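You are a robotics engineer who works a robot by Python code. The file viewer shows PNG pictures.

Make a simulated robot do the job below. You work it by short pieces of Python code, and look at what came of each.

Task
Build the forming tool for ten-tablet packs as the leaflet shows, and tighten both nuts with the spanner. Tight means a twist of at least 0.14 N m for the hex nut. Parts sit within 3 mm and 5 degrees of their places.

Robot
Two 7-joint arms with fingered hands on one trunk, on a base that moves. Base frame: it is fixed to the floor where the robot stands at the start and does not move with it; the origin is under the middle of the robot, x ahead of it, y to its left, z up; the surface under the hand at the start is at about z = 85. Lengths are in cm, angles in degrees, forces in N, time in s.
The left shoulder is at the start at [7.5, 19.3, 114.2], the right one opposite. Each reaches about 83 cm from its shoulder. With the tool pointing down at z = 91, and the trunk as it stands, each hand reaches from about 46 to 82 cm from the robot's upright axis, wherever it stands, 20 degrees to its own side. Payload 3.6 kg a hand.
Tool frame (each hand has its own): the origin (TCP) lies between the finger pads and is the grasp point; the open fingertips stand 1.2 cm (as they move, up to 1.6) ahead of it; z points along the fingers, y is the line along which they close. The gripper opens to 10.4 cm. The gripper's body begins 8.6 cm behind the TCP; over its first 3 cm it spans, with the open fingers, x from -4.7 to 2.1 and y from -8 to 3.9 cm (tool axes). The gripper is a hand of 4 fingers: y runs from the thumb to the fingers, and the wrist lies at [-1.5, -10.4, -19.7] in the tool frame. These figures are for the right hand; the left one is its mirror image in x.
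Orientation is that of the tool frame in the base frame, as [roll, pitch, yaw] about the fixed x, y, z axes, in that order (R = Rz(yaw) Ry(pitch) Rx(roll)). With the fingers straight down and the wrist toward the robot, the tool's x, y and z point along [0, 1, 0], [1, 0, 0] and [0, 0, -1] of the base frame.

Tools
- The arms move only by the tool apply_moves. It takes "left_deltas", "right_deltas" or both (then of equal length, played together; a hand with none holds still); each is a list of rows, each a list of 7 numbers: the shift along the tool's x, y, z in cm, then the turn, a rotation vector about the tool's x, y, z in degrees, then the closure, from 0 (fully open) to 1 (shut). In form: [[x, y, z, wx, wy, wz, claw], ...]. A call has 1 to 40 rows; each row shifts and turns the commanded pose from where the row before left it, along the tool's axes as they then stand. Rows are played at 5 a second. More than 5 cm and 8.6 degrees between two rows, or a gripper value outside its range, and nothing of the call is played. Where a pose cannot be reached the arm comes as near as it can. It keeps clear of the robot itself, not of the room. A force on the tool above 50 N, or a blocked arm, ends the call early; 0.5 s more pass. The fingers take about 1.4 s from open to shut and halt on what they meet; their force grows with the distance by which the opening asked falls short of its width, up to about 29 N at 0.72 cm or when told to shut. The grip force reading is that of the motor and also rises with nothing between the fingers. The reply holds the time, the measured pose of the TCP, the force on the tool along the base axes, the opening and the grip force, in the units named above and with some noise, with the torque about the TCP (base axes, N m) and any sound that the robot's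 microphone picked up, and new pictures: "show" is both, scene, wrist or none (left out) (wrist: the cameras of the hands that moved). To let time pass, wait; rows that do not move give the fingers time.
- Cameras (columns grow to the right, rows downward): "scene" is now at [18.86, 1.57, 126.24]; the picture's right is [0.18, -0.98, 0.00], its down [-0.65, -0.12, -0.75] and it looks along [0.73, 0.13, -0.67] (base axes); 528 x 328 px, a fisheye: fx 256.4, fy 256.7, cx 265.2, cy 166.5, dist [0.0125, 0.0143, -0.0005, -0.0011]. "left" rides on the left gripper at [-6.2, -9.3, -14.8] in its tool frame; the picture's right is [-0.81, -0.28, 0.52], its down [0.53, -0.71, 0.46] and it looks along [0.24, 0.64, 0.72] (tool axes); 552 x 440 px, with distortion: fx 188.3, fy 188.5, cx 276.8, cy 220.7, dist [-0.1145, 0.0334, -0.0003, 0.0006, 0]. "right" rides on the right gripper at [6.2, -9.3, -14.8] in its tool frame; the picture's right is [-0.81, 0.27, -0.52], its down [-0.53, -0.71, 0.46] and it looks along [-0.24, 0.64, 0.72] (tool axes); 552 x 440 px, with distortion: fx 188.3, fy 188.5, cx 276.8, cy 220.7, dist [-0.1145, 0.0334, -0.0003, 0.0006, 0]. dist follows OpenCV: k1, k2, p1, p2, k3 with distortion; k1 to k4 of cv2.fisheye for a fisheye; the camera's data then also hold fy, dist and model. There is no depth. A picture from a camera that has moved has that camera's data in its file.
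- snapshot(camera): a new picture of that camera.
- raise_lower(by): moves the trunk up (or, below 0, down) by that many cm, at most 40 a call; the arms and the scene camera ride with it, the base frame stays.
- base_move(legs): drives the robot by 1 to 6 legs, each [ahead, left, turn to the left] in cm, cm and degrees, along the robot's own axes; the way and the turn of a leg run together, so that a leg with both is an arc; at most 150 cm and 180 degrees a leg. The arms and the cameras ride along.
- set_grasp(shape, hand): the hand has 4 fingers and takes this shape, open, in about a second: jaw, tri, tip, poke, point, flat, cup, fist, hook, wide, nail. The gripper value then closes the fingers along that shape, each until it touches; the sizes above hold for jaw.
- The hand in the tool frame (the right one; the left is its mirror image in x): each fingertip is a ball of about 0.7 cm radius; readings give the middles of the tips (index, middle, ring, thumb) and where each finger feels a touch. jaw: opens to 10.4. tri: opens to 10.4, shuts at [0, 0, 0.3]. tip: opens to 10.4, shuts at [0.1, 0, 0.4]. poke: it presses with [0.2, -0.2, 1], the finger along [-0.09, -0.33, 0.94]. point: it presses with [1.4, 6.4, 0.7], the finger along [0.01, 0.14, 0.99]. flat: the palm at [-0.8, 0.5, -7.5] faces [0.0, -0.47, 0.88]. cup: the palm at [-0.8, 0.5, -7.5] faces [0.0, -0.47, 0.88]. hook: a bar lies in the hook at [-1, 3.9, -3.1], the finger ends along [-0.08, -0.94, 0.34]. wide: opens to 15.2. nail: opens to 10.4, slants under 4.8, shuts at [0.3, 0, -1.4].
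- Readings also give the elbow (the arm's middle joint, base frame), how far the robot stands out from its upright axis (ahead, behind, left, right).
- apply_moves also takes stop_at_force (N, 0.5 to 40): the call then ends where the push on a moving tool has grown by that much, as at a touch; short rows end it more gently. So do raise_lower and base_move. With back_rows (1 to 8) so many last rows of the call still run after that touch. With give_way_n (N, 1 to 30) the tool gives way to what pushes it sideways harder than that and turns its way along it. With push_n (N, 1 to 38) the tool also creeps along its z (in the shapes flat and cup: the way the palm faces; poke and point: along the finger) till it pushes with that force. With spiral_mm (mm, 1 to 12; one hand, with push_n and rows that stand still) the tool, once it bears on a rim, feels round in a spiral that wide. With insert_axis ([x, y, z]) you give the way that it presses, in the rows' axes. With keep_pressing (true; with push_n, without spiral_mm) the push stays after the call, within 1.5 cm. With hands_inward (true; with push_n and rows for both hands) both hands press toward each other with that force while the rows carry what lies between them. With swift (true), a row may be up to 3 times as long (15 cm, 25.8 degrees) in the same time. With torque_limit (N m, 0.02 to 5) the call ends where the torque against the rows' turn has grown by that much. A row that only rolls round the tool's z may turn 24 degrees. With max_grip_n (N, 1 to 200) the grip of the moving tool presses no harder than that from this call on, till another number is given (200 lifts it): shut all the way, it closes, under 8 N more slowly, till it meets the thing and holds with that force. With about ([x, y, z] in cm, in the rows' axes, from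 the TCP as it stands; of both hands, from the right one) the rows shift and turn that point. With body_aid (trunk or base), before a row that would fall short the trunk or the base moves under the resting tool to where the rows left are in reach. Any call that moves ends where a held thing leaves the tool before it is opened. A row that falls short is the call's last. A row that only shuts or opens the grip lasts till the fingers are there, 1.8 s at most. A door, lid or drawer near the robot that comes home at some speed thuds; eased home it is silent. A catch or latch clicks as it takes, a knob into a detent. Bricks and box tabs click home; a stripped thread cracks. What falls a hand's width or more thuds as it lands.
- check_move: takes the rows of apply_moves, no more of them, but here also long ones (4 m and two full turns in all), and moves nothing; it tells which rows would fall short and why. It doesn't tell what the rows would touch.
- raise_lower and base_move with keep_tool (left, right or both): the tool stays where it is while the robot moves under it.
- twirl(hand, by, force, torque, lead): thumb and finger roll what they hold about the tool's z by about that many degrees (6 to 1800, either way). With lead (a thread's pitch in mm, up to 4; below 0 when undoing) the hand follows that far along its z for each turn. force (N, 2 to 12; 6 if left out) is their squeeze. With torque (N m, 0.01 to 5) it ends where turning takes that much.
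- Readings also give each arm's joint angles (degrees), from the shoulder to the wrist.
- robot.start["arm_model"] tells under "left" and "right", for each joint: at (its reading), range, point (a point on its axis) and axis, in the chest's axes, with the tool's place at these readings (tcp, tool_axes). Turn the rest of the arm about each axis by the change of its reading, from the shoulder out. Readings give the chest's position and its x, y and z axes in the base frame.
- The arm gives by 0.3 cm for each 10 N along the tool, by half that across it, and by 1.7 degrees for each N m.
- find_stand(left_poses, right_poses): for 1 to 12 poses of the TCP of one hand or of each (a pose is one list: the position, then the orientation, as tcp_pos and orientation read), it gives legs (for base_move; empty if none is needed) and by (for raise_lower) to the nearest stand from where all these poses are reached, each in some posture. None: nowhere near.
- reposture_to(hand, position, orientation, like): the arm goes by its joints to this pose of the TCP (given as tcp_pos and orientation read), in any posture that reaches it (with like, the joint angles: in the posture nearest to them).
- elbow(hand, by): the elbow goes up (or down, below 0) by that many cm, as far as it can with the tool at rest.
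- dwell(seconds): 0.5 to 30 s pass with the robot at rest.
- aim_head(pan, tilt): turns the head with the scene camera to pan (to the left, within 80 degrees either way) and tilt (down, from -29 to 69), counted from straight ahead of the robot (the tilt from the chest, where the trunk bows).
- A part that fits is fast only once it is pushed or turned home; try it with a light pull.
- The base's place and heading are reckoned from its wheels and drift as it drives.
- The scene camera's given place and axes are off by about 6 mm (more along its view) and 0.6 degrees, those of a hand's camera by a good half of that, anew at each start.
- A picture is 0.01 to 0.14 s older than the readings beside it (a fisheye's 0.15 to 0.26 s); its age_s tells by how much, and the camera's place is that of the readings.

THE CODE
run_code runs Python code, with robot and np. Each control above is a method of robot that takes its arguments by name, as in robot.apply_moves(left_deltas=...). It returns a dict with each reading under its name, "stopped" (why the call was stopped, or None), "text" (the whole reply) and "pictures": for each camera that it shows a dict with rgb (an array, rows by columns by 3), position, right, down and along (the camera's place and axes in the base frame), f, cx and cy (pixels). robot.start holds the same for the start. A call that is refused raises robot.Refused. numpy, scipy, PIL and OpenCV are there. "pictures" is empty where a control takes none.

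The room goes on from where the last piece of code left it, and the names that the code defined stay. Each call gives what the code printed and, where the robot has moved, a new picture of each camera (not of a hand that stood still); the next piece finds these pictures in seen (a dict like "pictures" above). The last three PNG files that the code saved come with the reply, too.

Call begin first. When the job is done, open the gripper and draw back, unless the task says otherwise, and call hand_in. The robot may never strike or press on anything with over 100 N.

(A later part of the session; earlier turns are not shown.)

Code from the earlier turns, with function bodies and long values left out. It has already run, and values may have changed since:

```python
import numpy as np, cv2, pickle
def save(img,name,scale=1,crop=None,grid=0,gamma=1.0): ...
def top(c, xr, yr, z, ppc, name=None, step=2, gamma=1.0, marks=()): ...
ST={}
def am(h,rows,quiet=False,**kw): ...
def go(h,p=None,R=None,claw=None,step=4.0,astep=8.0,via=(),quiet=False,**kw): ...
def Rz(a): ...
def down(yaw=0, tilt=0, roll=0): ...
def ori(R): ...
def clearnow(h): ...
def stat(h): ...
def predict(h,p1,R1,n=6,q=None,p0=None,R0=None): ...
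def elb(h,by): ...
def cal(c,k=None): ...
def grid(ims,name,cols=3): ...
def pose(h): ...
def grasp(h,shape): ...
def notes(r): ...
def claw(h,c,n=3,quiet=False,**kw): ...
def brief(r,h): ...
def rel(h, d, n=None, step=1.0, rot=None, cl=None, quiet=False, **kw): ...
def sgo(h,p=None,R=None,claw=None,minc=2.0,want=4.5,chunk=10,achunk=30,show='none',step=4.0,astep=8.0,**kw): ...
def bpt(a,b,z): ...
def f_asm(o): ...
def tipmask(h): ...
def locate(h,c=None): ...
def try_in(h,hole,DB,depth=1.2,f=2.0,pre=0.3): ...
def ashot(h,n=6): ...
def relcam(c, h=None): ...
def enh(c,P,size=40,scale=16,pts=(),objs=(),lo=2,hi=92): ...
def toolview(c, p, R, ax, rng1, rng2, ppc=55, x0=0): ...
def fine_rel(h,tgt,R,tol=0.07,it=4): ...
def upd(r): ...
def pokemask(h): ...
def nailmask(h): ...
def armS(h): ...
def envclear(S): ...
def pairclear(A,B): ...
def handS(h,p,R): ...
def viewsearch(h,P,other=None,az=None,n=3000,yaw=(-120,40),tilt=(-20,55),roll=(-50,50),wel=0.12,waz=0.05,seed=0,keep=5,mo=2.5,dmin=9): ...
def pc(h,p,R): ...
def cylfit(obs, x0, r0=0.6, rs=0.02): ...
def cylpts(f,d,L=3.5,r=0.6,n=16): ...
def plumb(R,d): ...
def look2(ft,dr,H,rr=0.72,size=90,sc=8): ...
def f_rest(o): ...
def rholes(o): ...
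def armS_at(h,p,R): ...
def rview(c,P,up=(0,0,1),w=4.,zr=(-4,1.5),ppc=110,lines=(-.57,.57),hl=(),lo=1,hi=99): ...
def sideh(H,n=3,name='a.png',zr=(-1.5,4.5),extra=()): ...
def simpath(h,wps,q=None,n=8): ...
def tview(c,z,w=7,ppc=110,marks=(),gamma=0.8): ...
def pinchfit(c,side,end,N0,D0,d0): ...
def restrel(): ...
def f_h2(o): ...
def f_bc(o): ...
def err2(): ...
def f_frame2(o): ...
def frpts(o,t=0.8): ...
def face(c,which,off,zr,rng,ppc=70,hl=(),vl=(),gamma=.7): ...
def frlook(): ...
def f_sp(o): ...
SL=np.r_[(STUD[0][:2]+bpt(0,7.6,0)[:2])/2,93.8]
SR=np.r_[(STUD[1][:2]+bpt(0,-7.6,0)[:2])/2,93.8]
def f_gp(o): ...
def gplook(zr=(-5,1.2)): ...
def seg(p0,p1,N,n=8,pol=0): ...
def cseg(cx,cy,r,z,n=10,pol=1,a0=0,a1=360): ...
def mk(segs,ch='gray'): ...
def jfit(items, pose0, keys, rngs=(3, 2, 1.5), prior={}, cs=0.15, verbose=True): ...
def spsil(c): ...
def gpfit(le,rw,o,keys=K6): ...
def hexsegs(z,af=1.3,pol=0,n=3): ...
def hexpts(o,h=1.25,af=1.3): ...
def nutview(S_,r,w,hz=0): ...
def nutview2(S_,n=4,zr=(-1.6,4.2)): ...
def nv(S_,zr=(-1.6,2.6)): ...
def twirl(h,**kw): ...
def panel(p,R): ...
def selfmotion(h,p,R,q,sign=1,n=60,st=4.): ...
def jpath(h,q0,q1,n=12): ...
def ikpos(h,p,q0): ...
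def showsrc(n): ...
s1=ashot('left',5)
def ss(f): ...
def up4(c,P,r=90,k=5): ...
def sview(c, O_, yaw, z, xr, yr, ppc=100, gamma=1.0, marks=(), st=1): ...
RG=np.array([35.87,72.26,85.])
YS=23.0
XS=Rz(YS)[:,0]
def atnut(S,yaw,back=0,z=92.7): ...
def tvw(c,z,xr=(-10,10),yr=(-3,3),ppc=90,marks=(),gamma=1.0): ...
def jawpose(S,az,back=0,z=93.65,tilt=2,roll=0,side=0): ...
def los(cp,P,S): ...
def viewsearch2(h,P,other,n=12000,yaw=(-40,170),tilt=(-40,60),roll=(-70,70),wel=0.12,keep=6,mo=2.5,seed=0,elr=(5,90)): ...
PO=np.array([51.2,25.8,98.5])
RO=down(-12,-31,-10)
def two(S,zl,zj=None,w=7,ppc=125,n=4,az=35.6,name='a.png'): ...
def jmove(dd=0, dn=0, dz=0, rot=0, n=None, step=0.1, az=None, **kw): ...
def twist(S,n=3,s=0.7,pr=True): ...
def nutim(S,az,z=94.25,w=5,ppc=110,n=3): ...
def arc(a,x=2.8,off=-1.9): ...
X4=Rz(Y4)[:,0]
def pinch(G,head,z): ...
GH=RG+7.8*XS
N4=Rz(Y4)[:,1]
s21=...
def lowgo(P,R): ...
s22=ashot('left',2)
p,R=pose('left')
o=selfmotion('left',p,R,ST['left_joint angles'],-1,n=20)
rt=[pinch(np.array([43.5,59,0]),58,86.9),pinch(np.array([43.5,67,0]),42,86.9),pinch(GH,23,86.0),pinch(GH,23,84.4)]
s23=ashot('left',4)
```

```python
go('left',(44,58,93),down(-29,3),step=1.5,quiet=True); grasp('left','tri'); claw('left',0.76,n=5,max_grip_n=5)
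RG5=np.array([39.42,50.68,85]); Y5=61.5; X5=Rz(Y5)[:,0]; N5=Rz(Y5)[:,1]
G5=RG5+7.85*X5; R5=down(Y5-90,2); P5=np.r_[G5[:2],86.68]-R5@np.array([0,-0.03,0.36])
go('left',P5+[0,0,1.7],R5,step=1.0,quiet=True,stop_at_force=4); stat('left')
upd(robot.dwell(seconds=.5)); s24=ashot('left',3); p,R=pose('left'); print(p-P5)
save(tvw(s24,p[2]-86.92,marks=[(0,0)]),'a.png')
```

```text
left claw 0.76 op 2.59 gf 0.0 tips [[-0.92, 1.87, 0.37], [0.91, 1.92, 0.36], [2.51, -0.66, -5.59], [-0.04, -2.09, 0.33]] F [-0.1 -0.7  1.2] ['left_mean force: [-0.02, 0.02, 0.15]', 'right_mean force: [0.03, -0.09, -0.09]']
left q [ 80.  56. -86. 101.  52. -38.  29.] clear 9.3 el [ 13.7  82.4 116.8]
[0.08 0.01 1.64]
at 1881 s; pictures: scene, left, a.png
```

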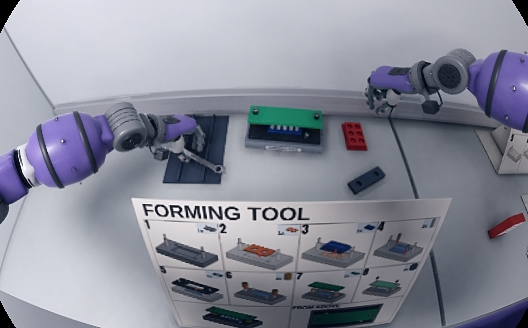

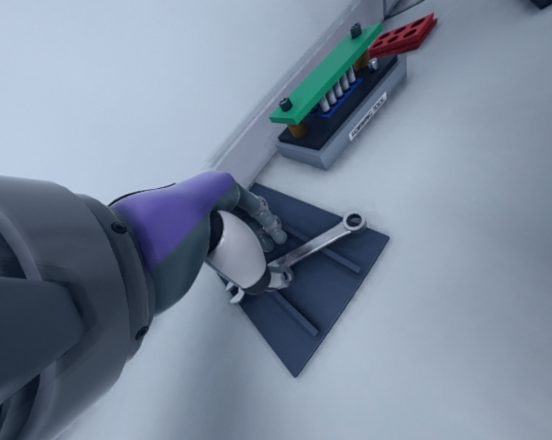

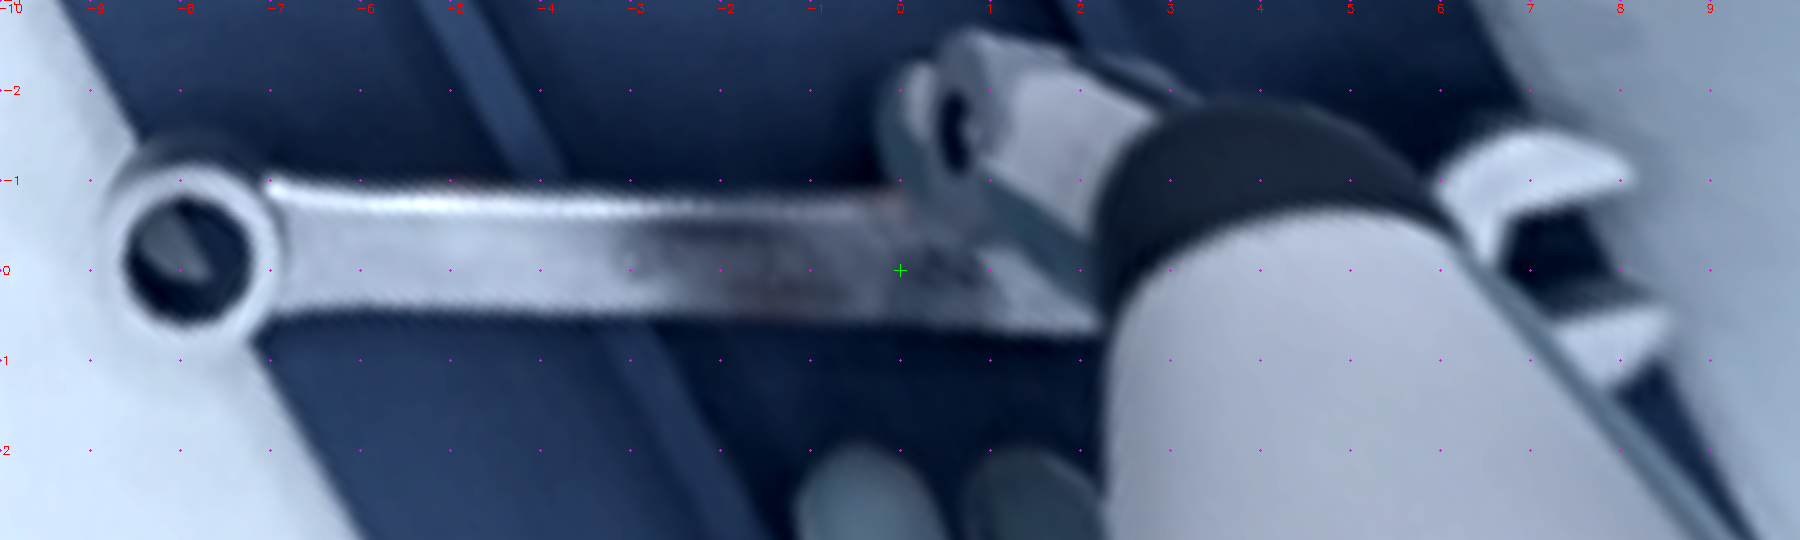

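```python
r=rel('left',P5-pose('left')[0],step=0.2,stop_at_force=3)
r=claw('left',1.0,n=6,max_grip_n=5); r=claw('left',1.0,n=4,max_grip_n=7); s25=ashot('left',2)
r=rel('left',[0,0,1.6],step=0.25); s26=ashot('left',2)
grid([tvw(s25,0.1),tvw(s26,0.1)],'a.png',1)
def trip(G,head,z): R=down(head+2-90,2); return np.r_[G[:2],z]-R@np.array([0,-0.2,0])*[1,1,0],R
GH=RG+7.9*XS
simpath('left',[trip(np.array([43.5,67,0]),42,88.7),trip(GH,23,88.0),trip(GH,23,86.3)],n=6)
```

```text
t 1883.2 left p [43.18 57.64 87.12] ytr [-28.4   2.1  -0.5] F [ 0.9 -0.2 -0.5] T [-0.   -0.02  0.  ] op 2.59 gf 0.0 clr 9.0  []
left claw 1.0 op 0.93 gf 5.3 tips [[-0.99, 1.16, 0.33], [0.9, 1.04, 0.39], [2.5, -0.58, -6.31], [-0.05, -1.38, 0.3]] F [-0.5 -0.6 -0.1] ['left_mean force: [0.07, 0.03, 0.38]', 'left_touch: [[-0.9, 0.45, 0.45], [0.87, 0.56, 0.45], -, [-0.02, -0.73, 0.2]]', 'right_mean force: [-0.03, 0.08, 0.05]']
left claw 1.0 op 0.91 gf 6.8 tips [[-0.83, 1.08, 0.39], [0.9, 1.04, 0.39], [2.49, -0.4, -6.5], [-0.05, -1.38, 0.3]] F [-0.3  0.9  0.6] ['left_mean force: [0.29, -0.18, 0.1]', 'left_touch: [[-0.8, 0.48, 0.45], [0.9, 0.44, 0.36], -, [-0.07, -0.74, 0.31]]', 'right_mean force: [0.02, 0.01, -0.16]']
t 1888.0 left p [43.16 57.53 88.62] ytr [-28.4   2.1  -0.4] F [-0.4  0.3 -1. ] T [-0.01 -0.    0.03] op 0.9 gf 6.9 clr 9.1  ['left_touch: [[-0.81, 0.48, 0.41], [0.86, 0.55, 0.37], -, [0.0, -0.77, 0.28]]']
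   [43.6 66.9 88.7] [-46.   2.  -0.] q [ 82.  62. -87.  85. 103. -35. -38.] clr 9.6 err 0.01 min|q6| 31 el [ 11.  84. 119.]
   [43.2 75.2 88. ] [-65.   2.   0.] q [ 78.  58. -77.  59. 125. -60. -83.] clr 16.7 err 0.00 min|q6| 38 el [ 13.  83. 117.]
   [43.2 75.2 86.3] [-65.   2.   0.] q [ 76.  56. -77.  56. 125. -59. -86.] clr 16.2 err 0.00 min|q6| 59 el [ 13.  82. 116.]
at 1888 s; pictures: scene, left, a.png
```

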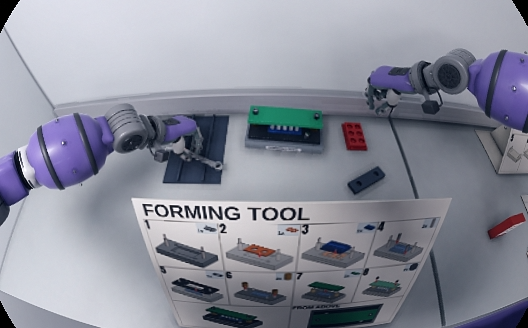

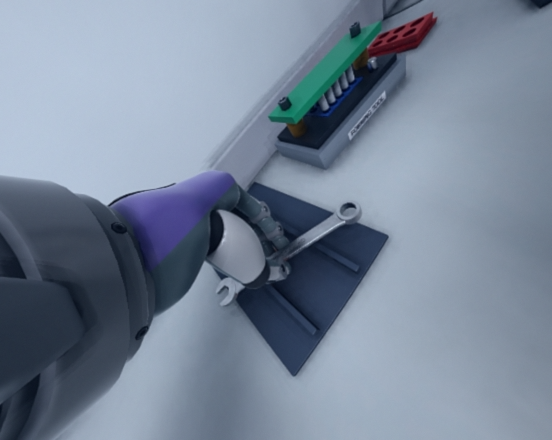

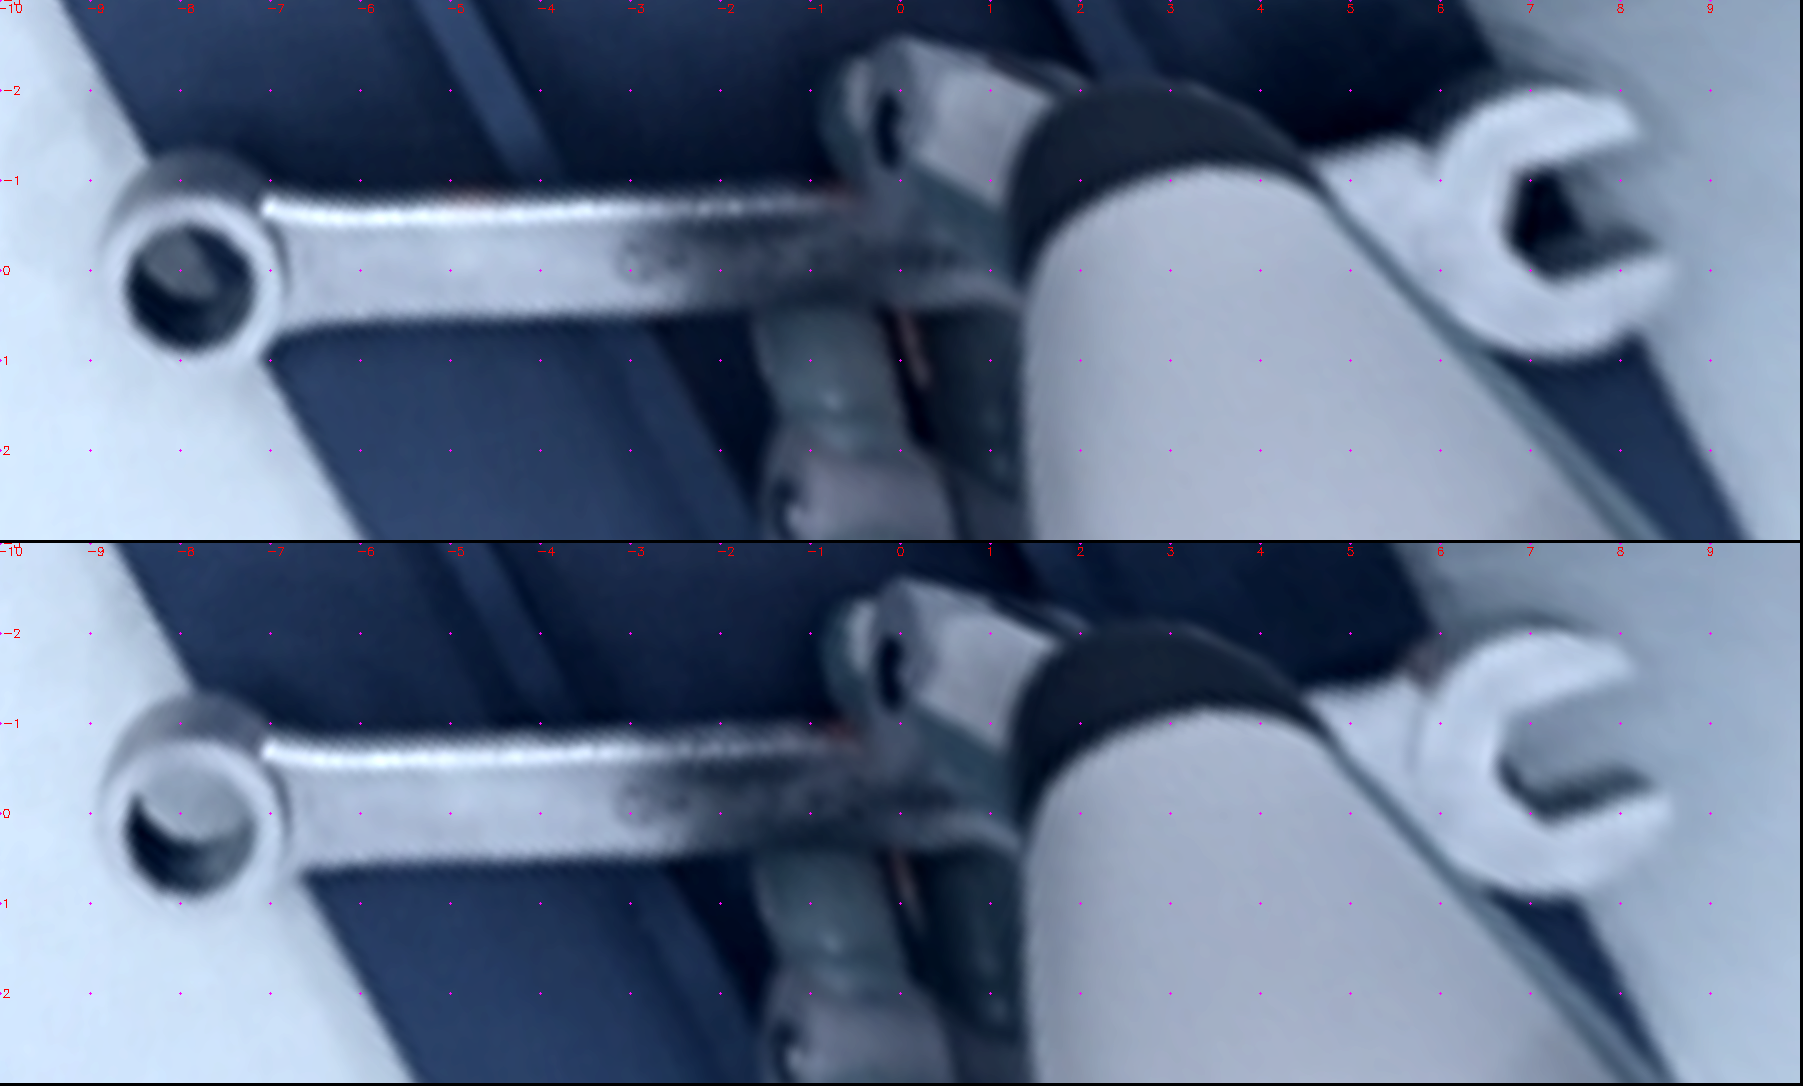

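```python
def trip(G,head,z): R=down(head-1.5-90,2); return np.r_[G[:2],z]-R@np.array([0,-0.2,0])*[1,1,0],R
lowgo(*trip(np.array([43.5,67,0]),42,88.7)); lowgo(*trip(GH,23,88.4)); lowgo(*trip(GH,23,86.9))
r=rel('left',[0,0,-1.0],step=0.08,stop_at_force=2.5)
r=am('left',[[0,0,0,0,0,0,c] for c in (0.95,0.92,0.9,0.88,0.86,0.84,0.82,0.8,0.77,0.74,0.74)])
r=rel('left',[0,0,4],step=0.5,stop_at_force=4)
sgo('left',(46,74,93),down(-60,0,0)); upd(robot.dwell(seconds=.6)); s27=ashot('left',4)
grid([sview(c,RG,YS,85.72,(-2,18),(-2.5,2.5),90) for c in (s1,s27)],'a.png',1)
```

```text
1891.2 [43.68 66.82 88.52] [-50.   2.   0.] 0.81 [[-0.87, 0.52, 0.4], [0.79, 0.4, 0.4], None, [-0.02, -0.92, 0.26]] [ 82.  62. -87.  84. 107. -37. -44.] 16.8
1893.9 [43.43 75.28 88.51] [-68.   2.  -0.] 0.81 [[-0.84, 0.46, 0.37], [0.83, 0.34, 0.35], None, [0.12, -0.89, 0.28]] [ 79.  56. -76.  56. 124. -64. -86.] 16.3
1895.0 [43.02 75.11 87.08] [-69.   2.   0.] 0.81 [[-0.92, 0.54, 0.35], [0.76, 0.36, 0.4], None, [0.03, -0.9, 0.33]] [ 77.  56. -75.  55. 124. -63. -88.] 16.1
t 1897.7 left p [43.1  75.13 86.34] ytr [-68.8   1.9   0.2] F [-0.5  0.2 -0.1] T [ 0.01  0.04 -0.03] op 0.81 gf 7.2 clr 15.9 STOP: stopped in row 11 (left hand): the force on the tool changed by as much as was asked; the commanded pose now lies on the row's line, as far along as the tool got ['left_touch: [[-0.9, 0.51, 0.39], [0.83, 0.48, 0.42], -, [-0.03, -1.05, 0.36]]', "stopped in row 11 (left hand): the force on the tool changed by as much as was asked; the commanded pose now lies on the row's line, as far along as the tool got"]
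t 1901.0 left p [43.1  75.14 86.34] ytr [-68.8   1.9   0.2] F [ 0.1 -0.4  0.2] T [-0.03  0.   -0.01] op 2.74 gf 0.1 clr 15.9  ['left_mean force: [0.12, -0.11, 0.52]', 'left_touch: [-, -, -, [-0.4, -2.62, 1.08]]', 'right_mean force: [0.09, 0.03, -0.06]']
t 1903.0 left p [43.23 75.18 90.29] ytr [-68.8   1.9   0.3] F [-0.9  0.8 -0.5] T [0.02 0.03 0.02] op 2.67 gf 0.1 clr 16.9  []
left at [45.9  73.85 93.01] [-59.8  -0.2  -0.1] q [ 84.  58. -75.  64. 116. -61. -68.] clear 16.8 op 2.67 F [ 0.4  0.7 -0.5]
at 1904 s; pictures: scene, left, a.png
```

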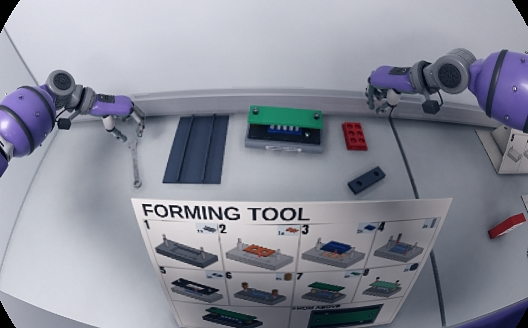

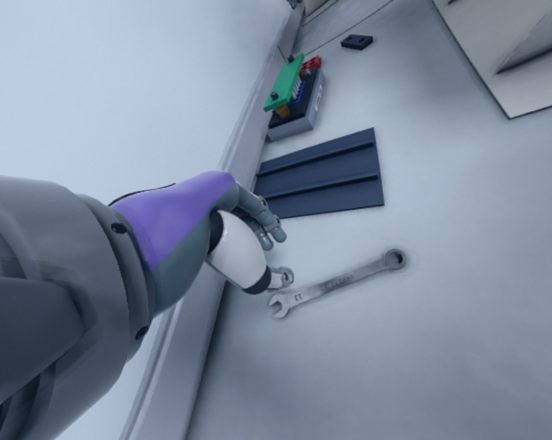

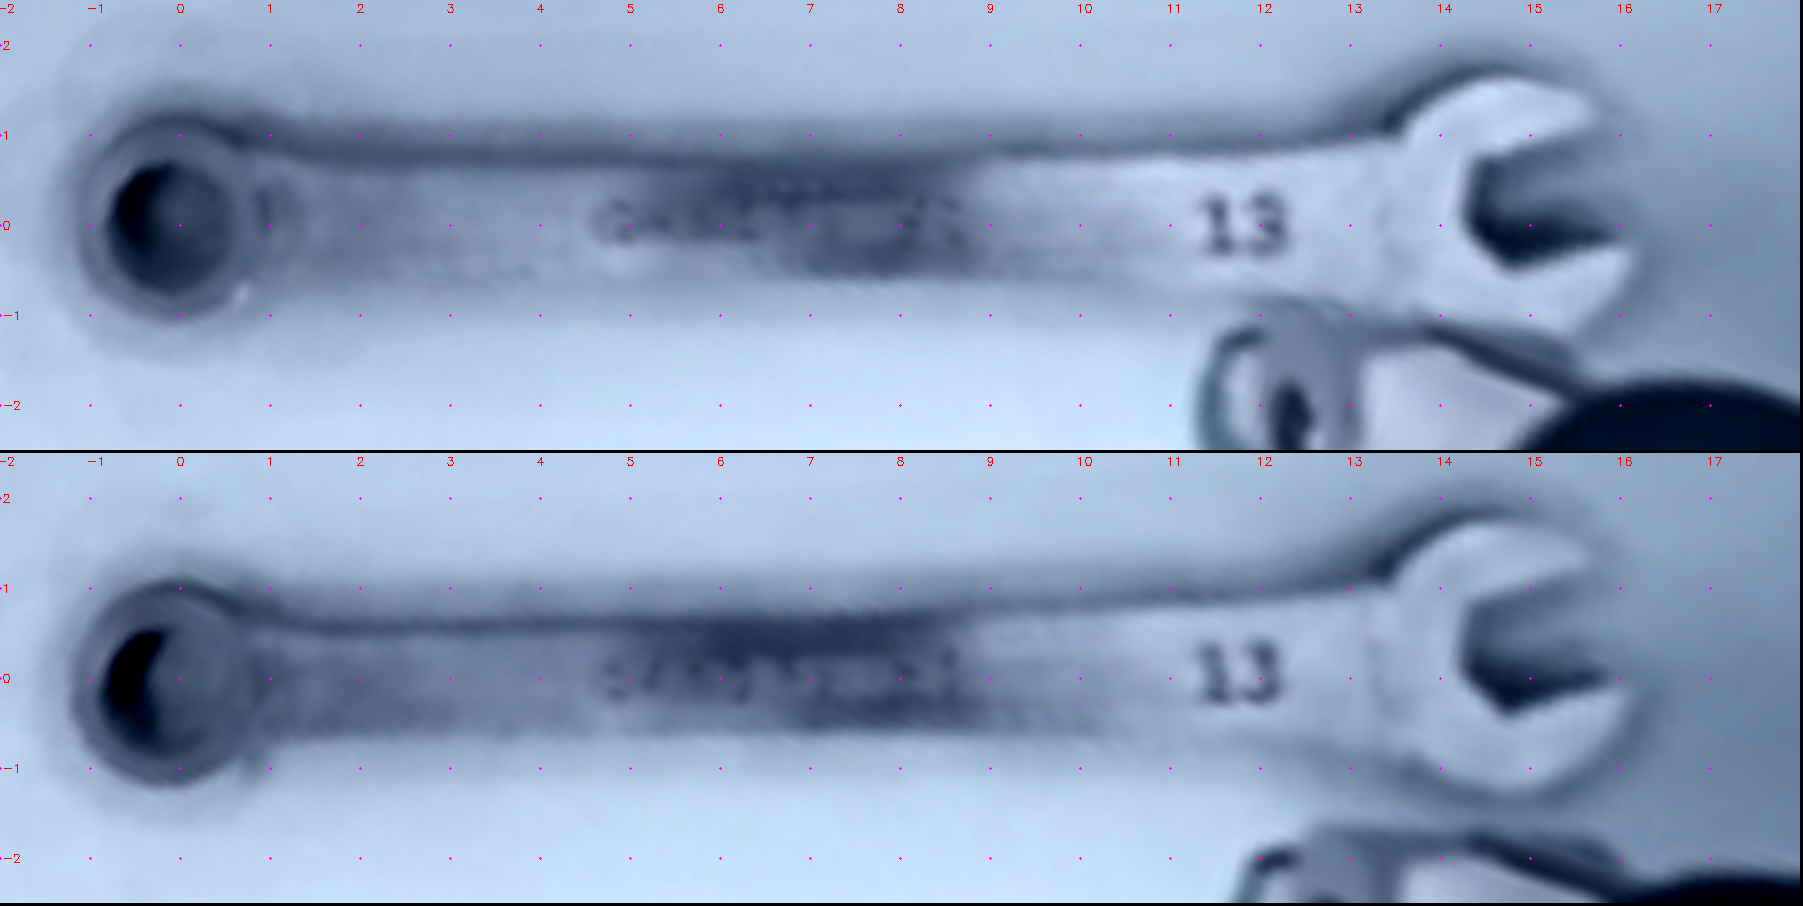

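```python
sgo('left',(44,70,103),down(-45,5,0))
sgo('right',(49,18,101),down(15,-12,-10)); sgo('right',PO+[0,-1,0.5],RO)
upd(robot.dwell(seconds=.6)); rt_=ashot('right',5)
grid([sview(rt_,SL,-13,94.25,(-2,2),(-2,2),130,gamma=.75,marks=[(0,0)]),sview(rt_,SR,4,94.25,(-2,2),(-2,2),130,gamma=.75,marks=[(0,0)]),cv2.resize(top(cal(rt_),(44,60),(21,48),93.03,32.5),(878,520))[:,:878]][:2],'a.png',2)
save(top(cal(rt_),(44,60),(21,48),93.03,45),'c.png')
sgo('right',(49,16,101),down(15,-8,-10)); sgo('right',(48,11,100),down(25,4,-15)); sgo('right',(52,12,97),down(36,12,-30)); sgo('right',(52,13,93.5),down(50,16,-36))
upd(robot.dwell(seconds=.6)); rs_=ashot('right',6)
save(face(rs_,'front',2.8,(84.5,95.5),(-12,12),ppc=70,hl=(88,89,93.03,94.28)),'b.png')
```

```text
left at [ 44.01  70.08 103.03] [-44.9   5.1   0.3] q [ 92.  71. -77.  92. 106. -51. -33.] clear 19.4 op 2.67 F [ 0.3 -0.4  0.1]
right at [ 48.93  17.66 100.86] [ 14.8 -11.9 -10.2] q [ 125.   42. -120.   93.   77.  -55.   38.] clear 13.8 op 0.36 F [ 0.3  0.3 -0.3]
right at [51.1  24.77 99.26] [-11.9 -31.   -9.5] q [ 114.   17. -116.   53.  100.  -76.   42.] clear 9.8 op 0.36 F [ 0.6 -0.3  0.2]
right at [ 49.08  16.04 100.95] [15.1 -7.7 -9.9] q [ 124.   47. -121.   96.   72.  -51.   40.] clear 13.8 op 0.36 F [ 0.3  1.2 -1.2]
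right at [47.82 11.05 99.91] [ 25.2   3.8 -14.9] q [ 123.   62. -122.  106.   53.  -39.   37.] clear 11.5 op 0.36 F [0.4 0.1 1.3]
right at [52.2  11.89 97.12] [ 35.7  12.  -30.1] q [ 109.   59. -116.  103.   18.  -35.   50.] clear 8.1 op 0.36 F [-1.4 -0.8  0.3]
right at [51.96 13.2  93.45] [ 50.1  15.9 -35.9] q [  94.   62. -106.   99.   -8.  -22.   57.] clear 7.3 op 0.36 F [-0.4  0.3  0.2]
at 1917 s; pictures: scene, right, left, a.png, c.png, b.png
```

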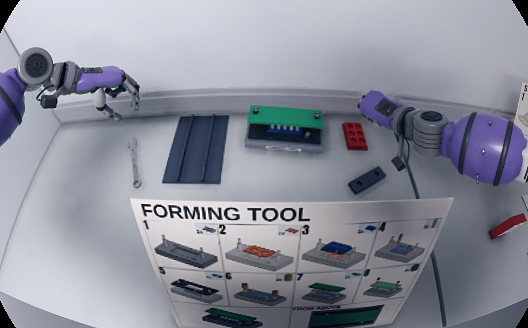

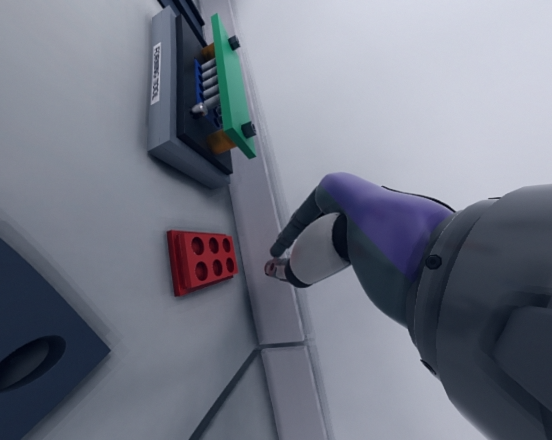

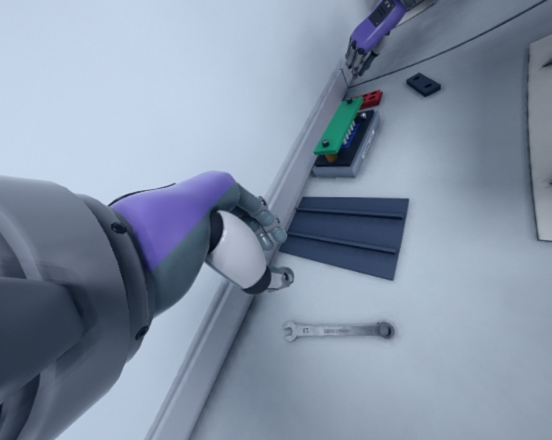

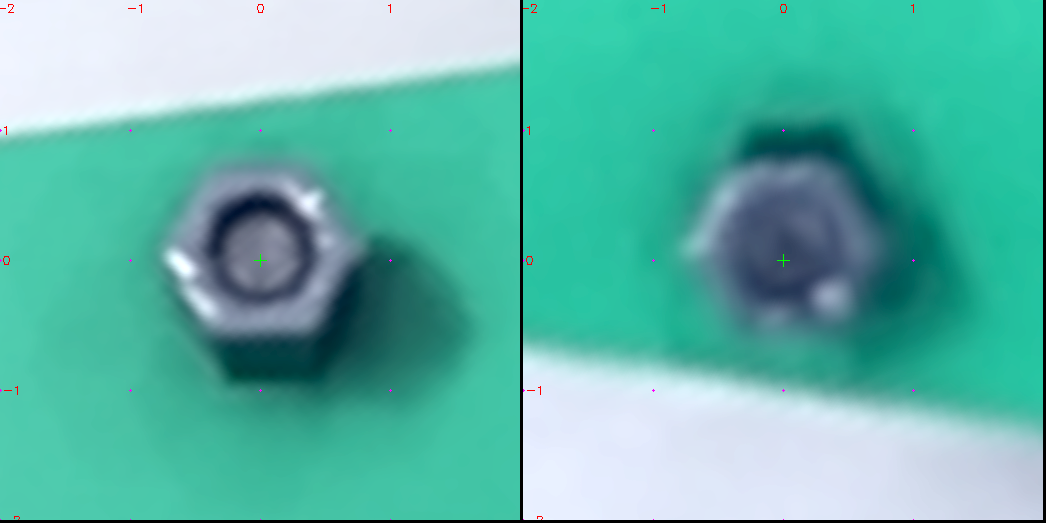

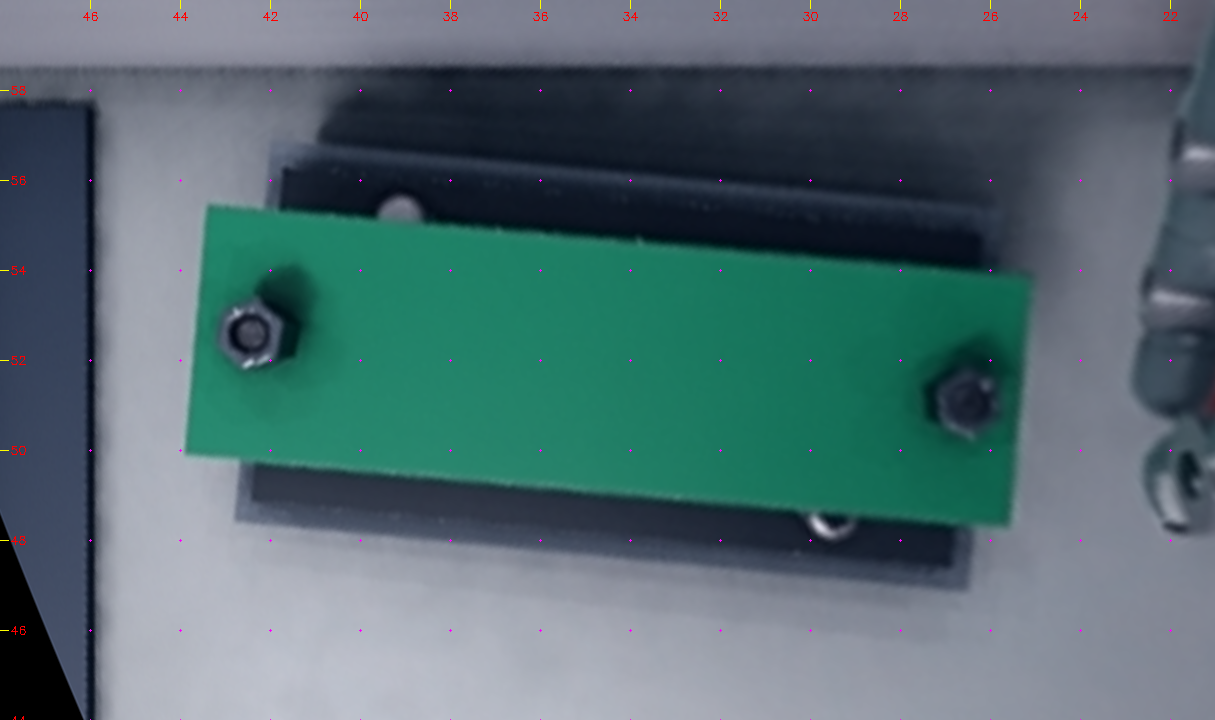

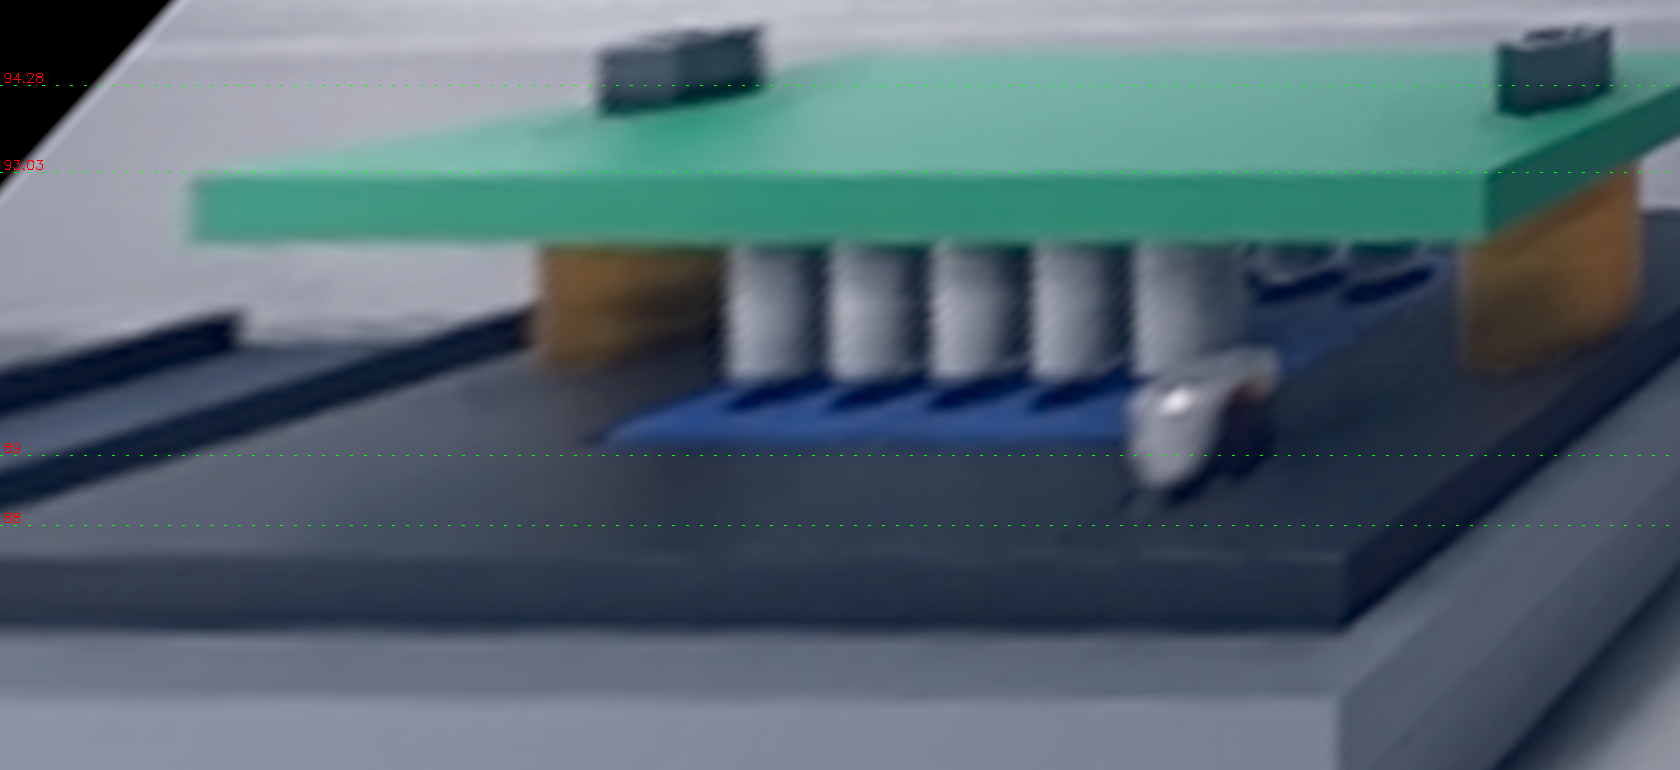

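```python
sgo('right',(51,11,98),down(40,10,-25)); sgo('right',(46,6,104),down(40,8,-5))
claw('right',0.0,n=8,quiet=True); claw('left',0.0,n=8,quiet=True)
r=upd(robot.dwell(seconds=1.0)); print(r['left_opening'],r['right_opening'],notes(r),clearnow('left'),clearnow('right'))
sc=ashot('scene',4)
save(cv2.resize(sc['rgb'][80:328,110:470],None,fx=4.5,fy=4.5,interpolation=cv2.INTER_CUBIC),'a.png')
```

```text
right at [50.94 10.99 97.89] [ 40.   10.3 -25. ] q [ 120.   60. -128.  102.   30.  -23.   43.] clear 10.7 op 0.36 F [0.9 0.1 0.6]
right at [ 45.83   5.99 104.21] [40.2  7.7 -5.2] q [ 137.   72. -132.   96.  116.  -32.  -33.] clear 14.9 op 0.36 F [-0.7 -0.5  0.2]
9.7 9.77 ['left_mean force: [0.06, 0.06, 0.13]', 'right_mean force: [0.0, -0.17, 0.03]'] 19.4 14.9
at 1936 s; pictures: scene, right, left, a.png
```

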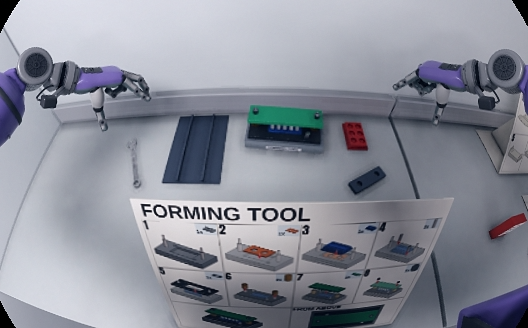

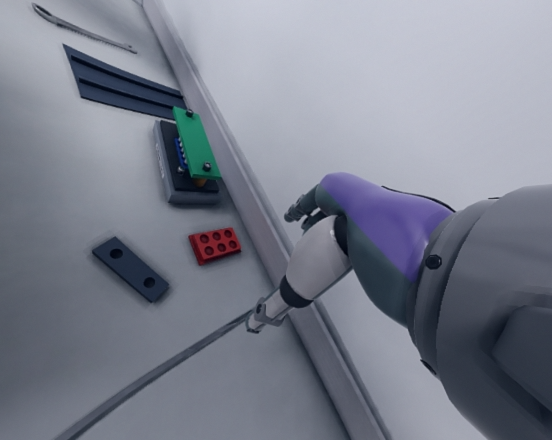

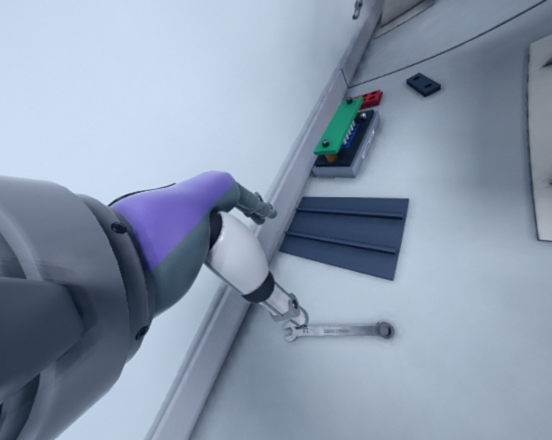

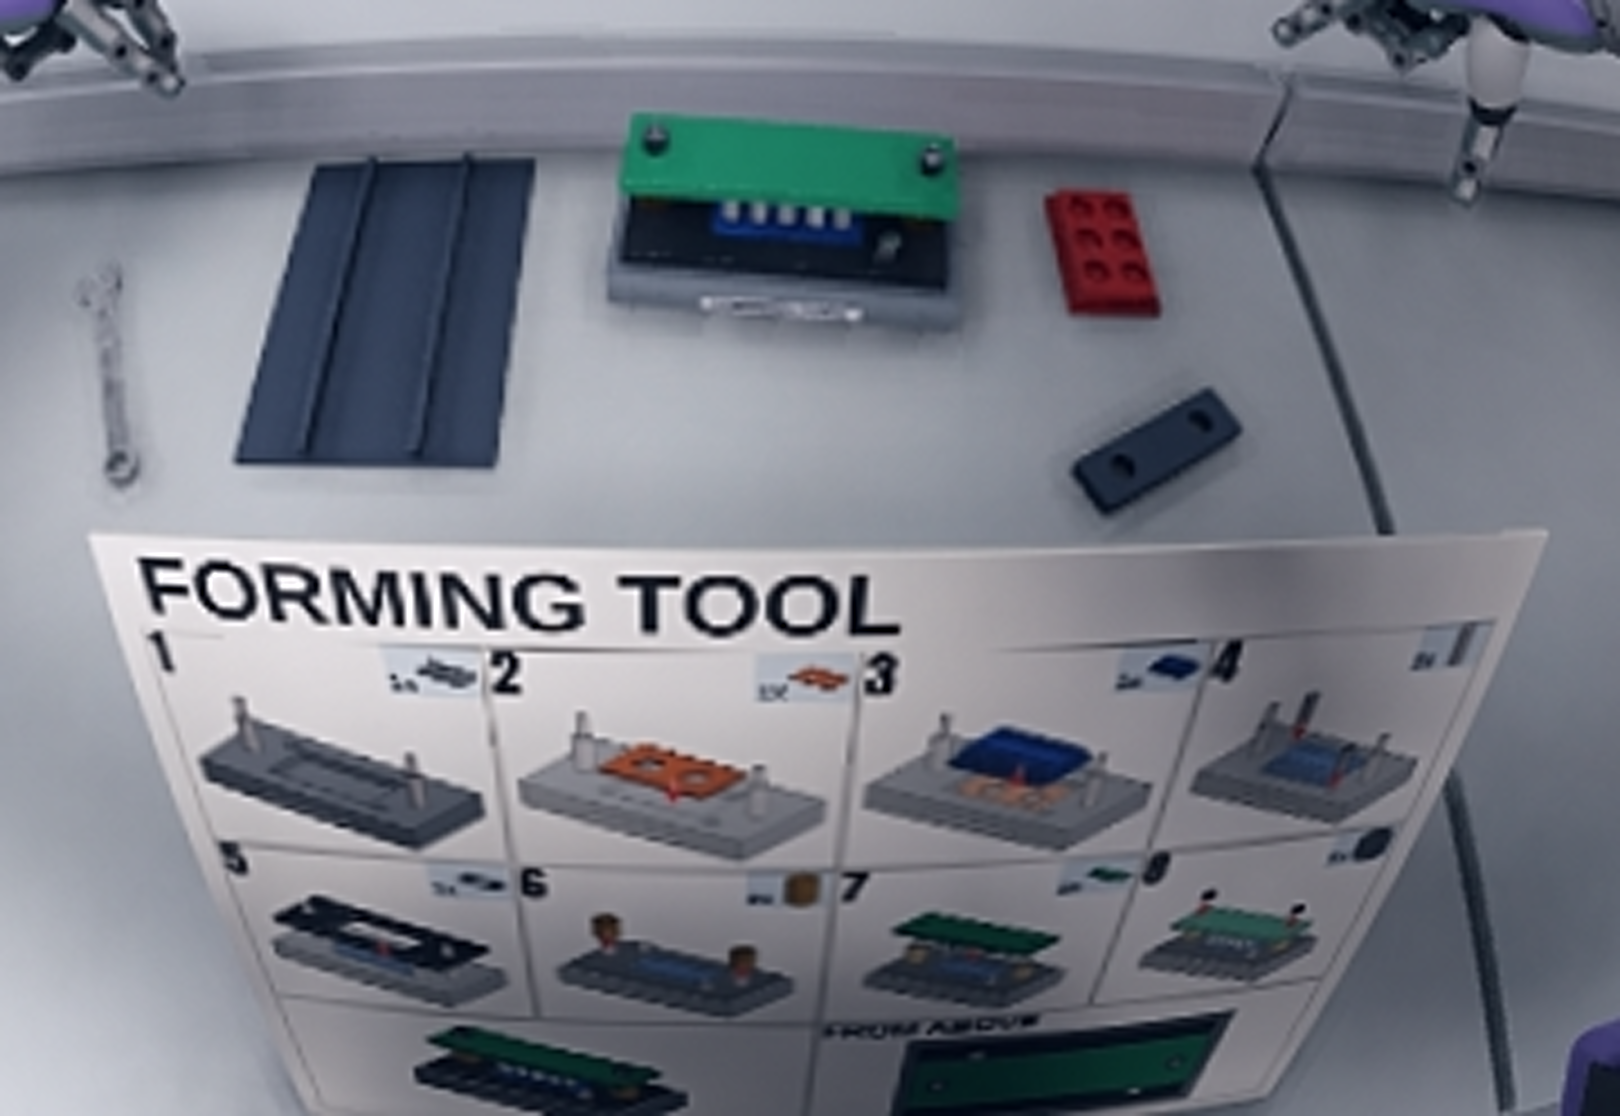

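Request:
hand_in()

```text
Handed in.
```

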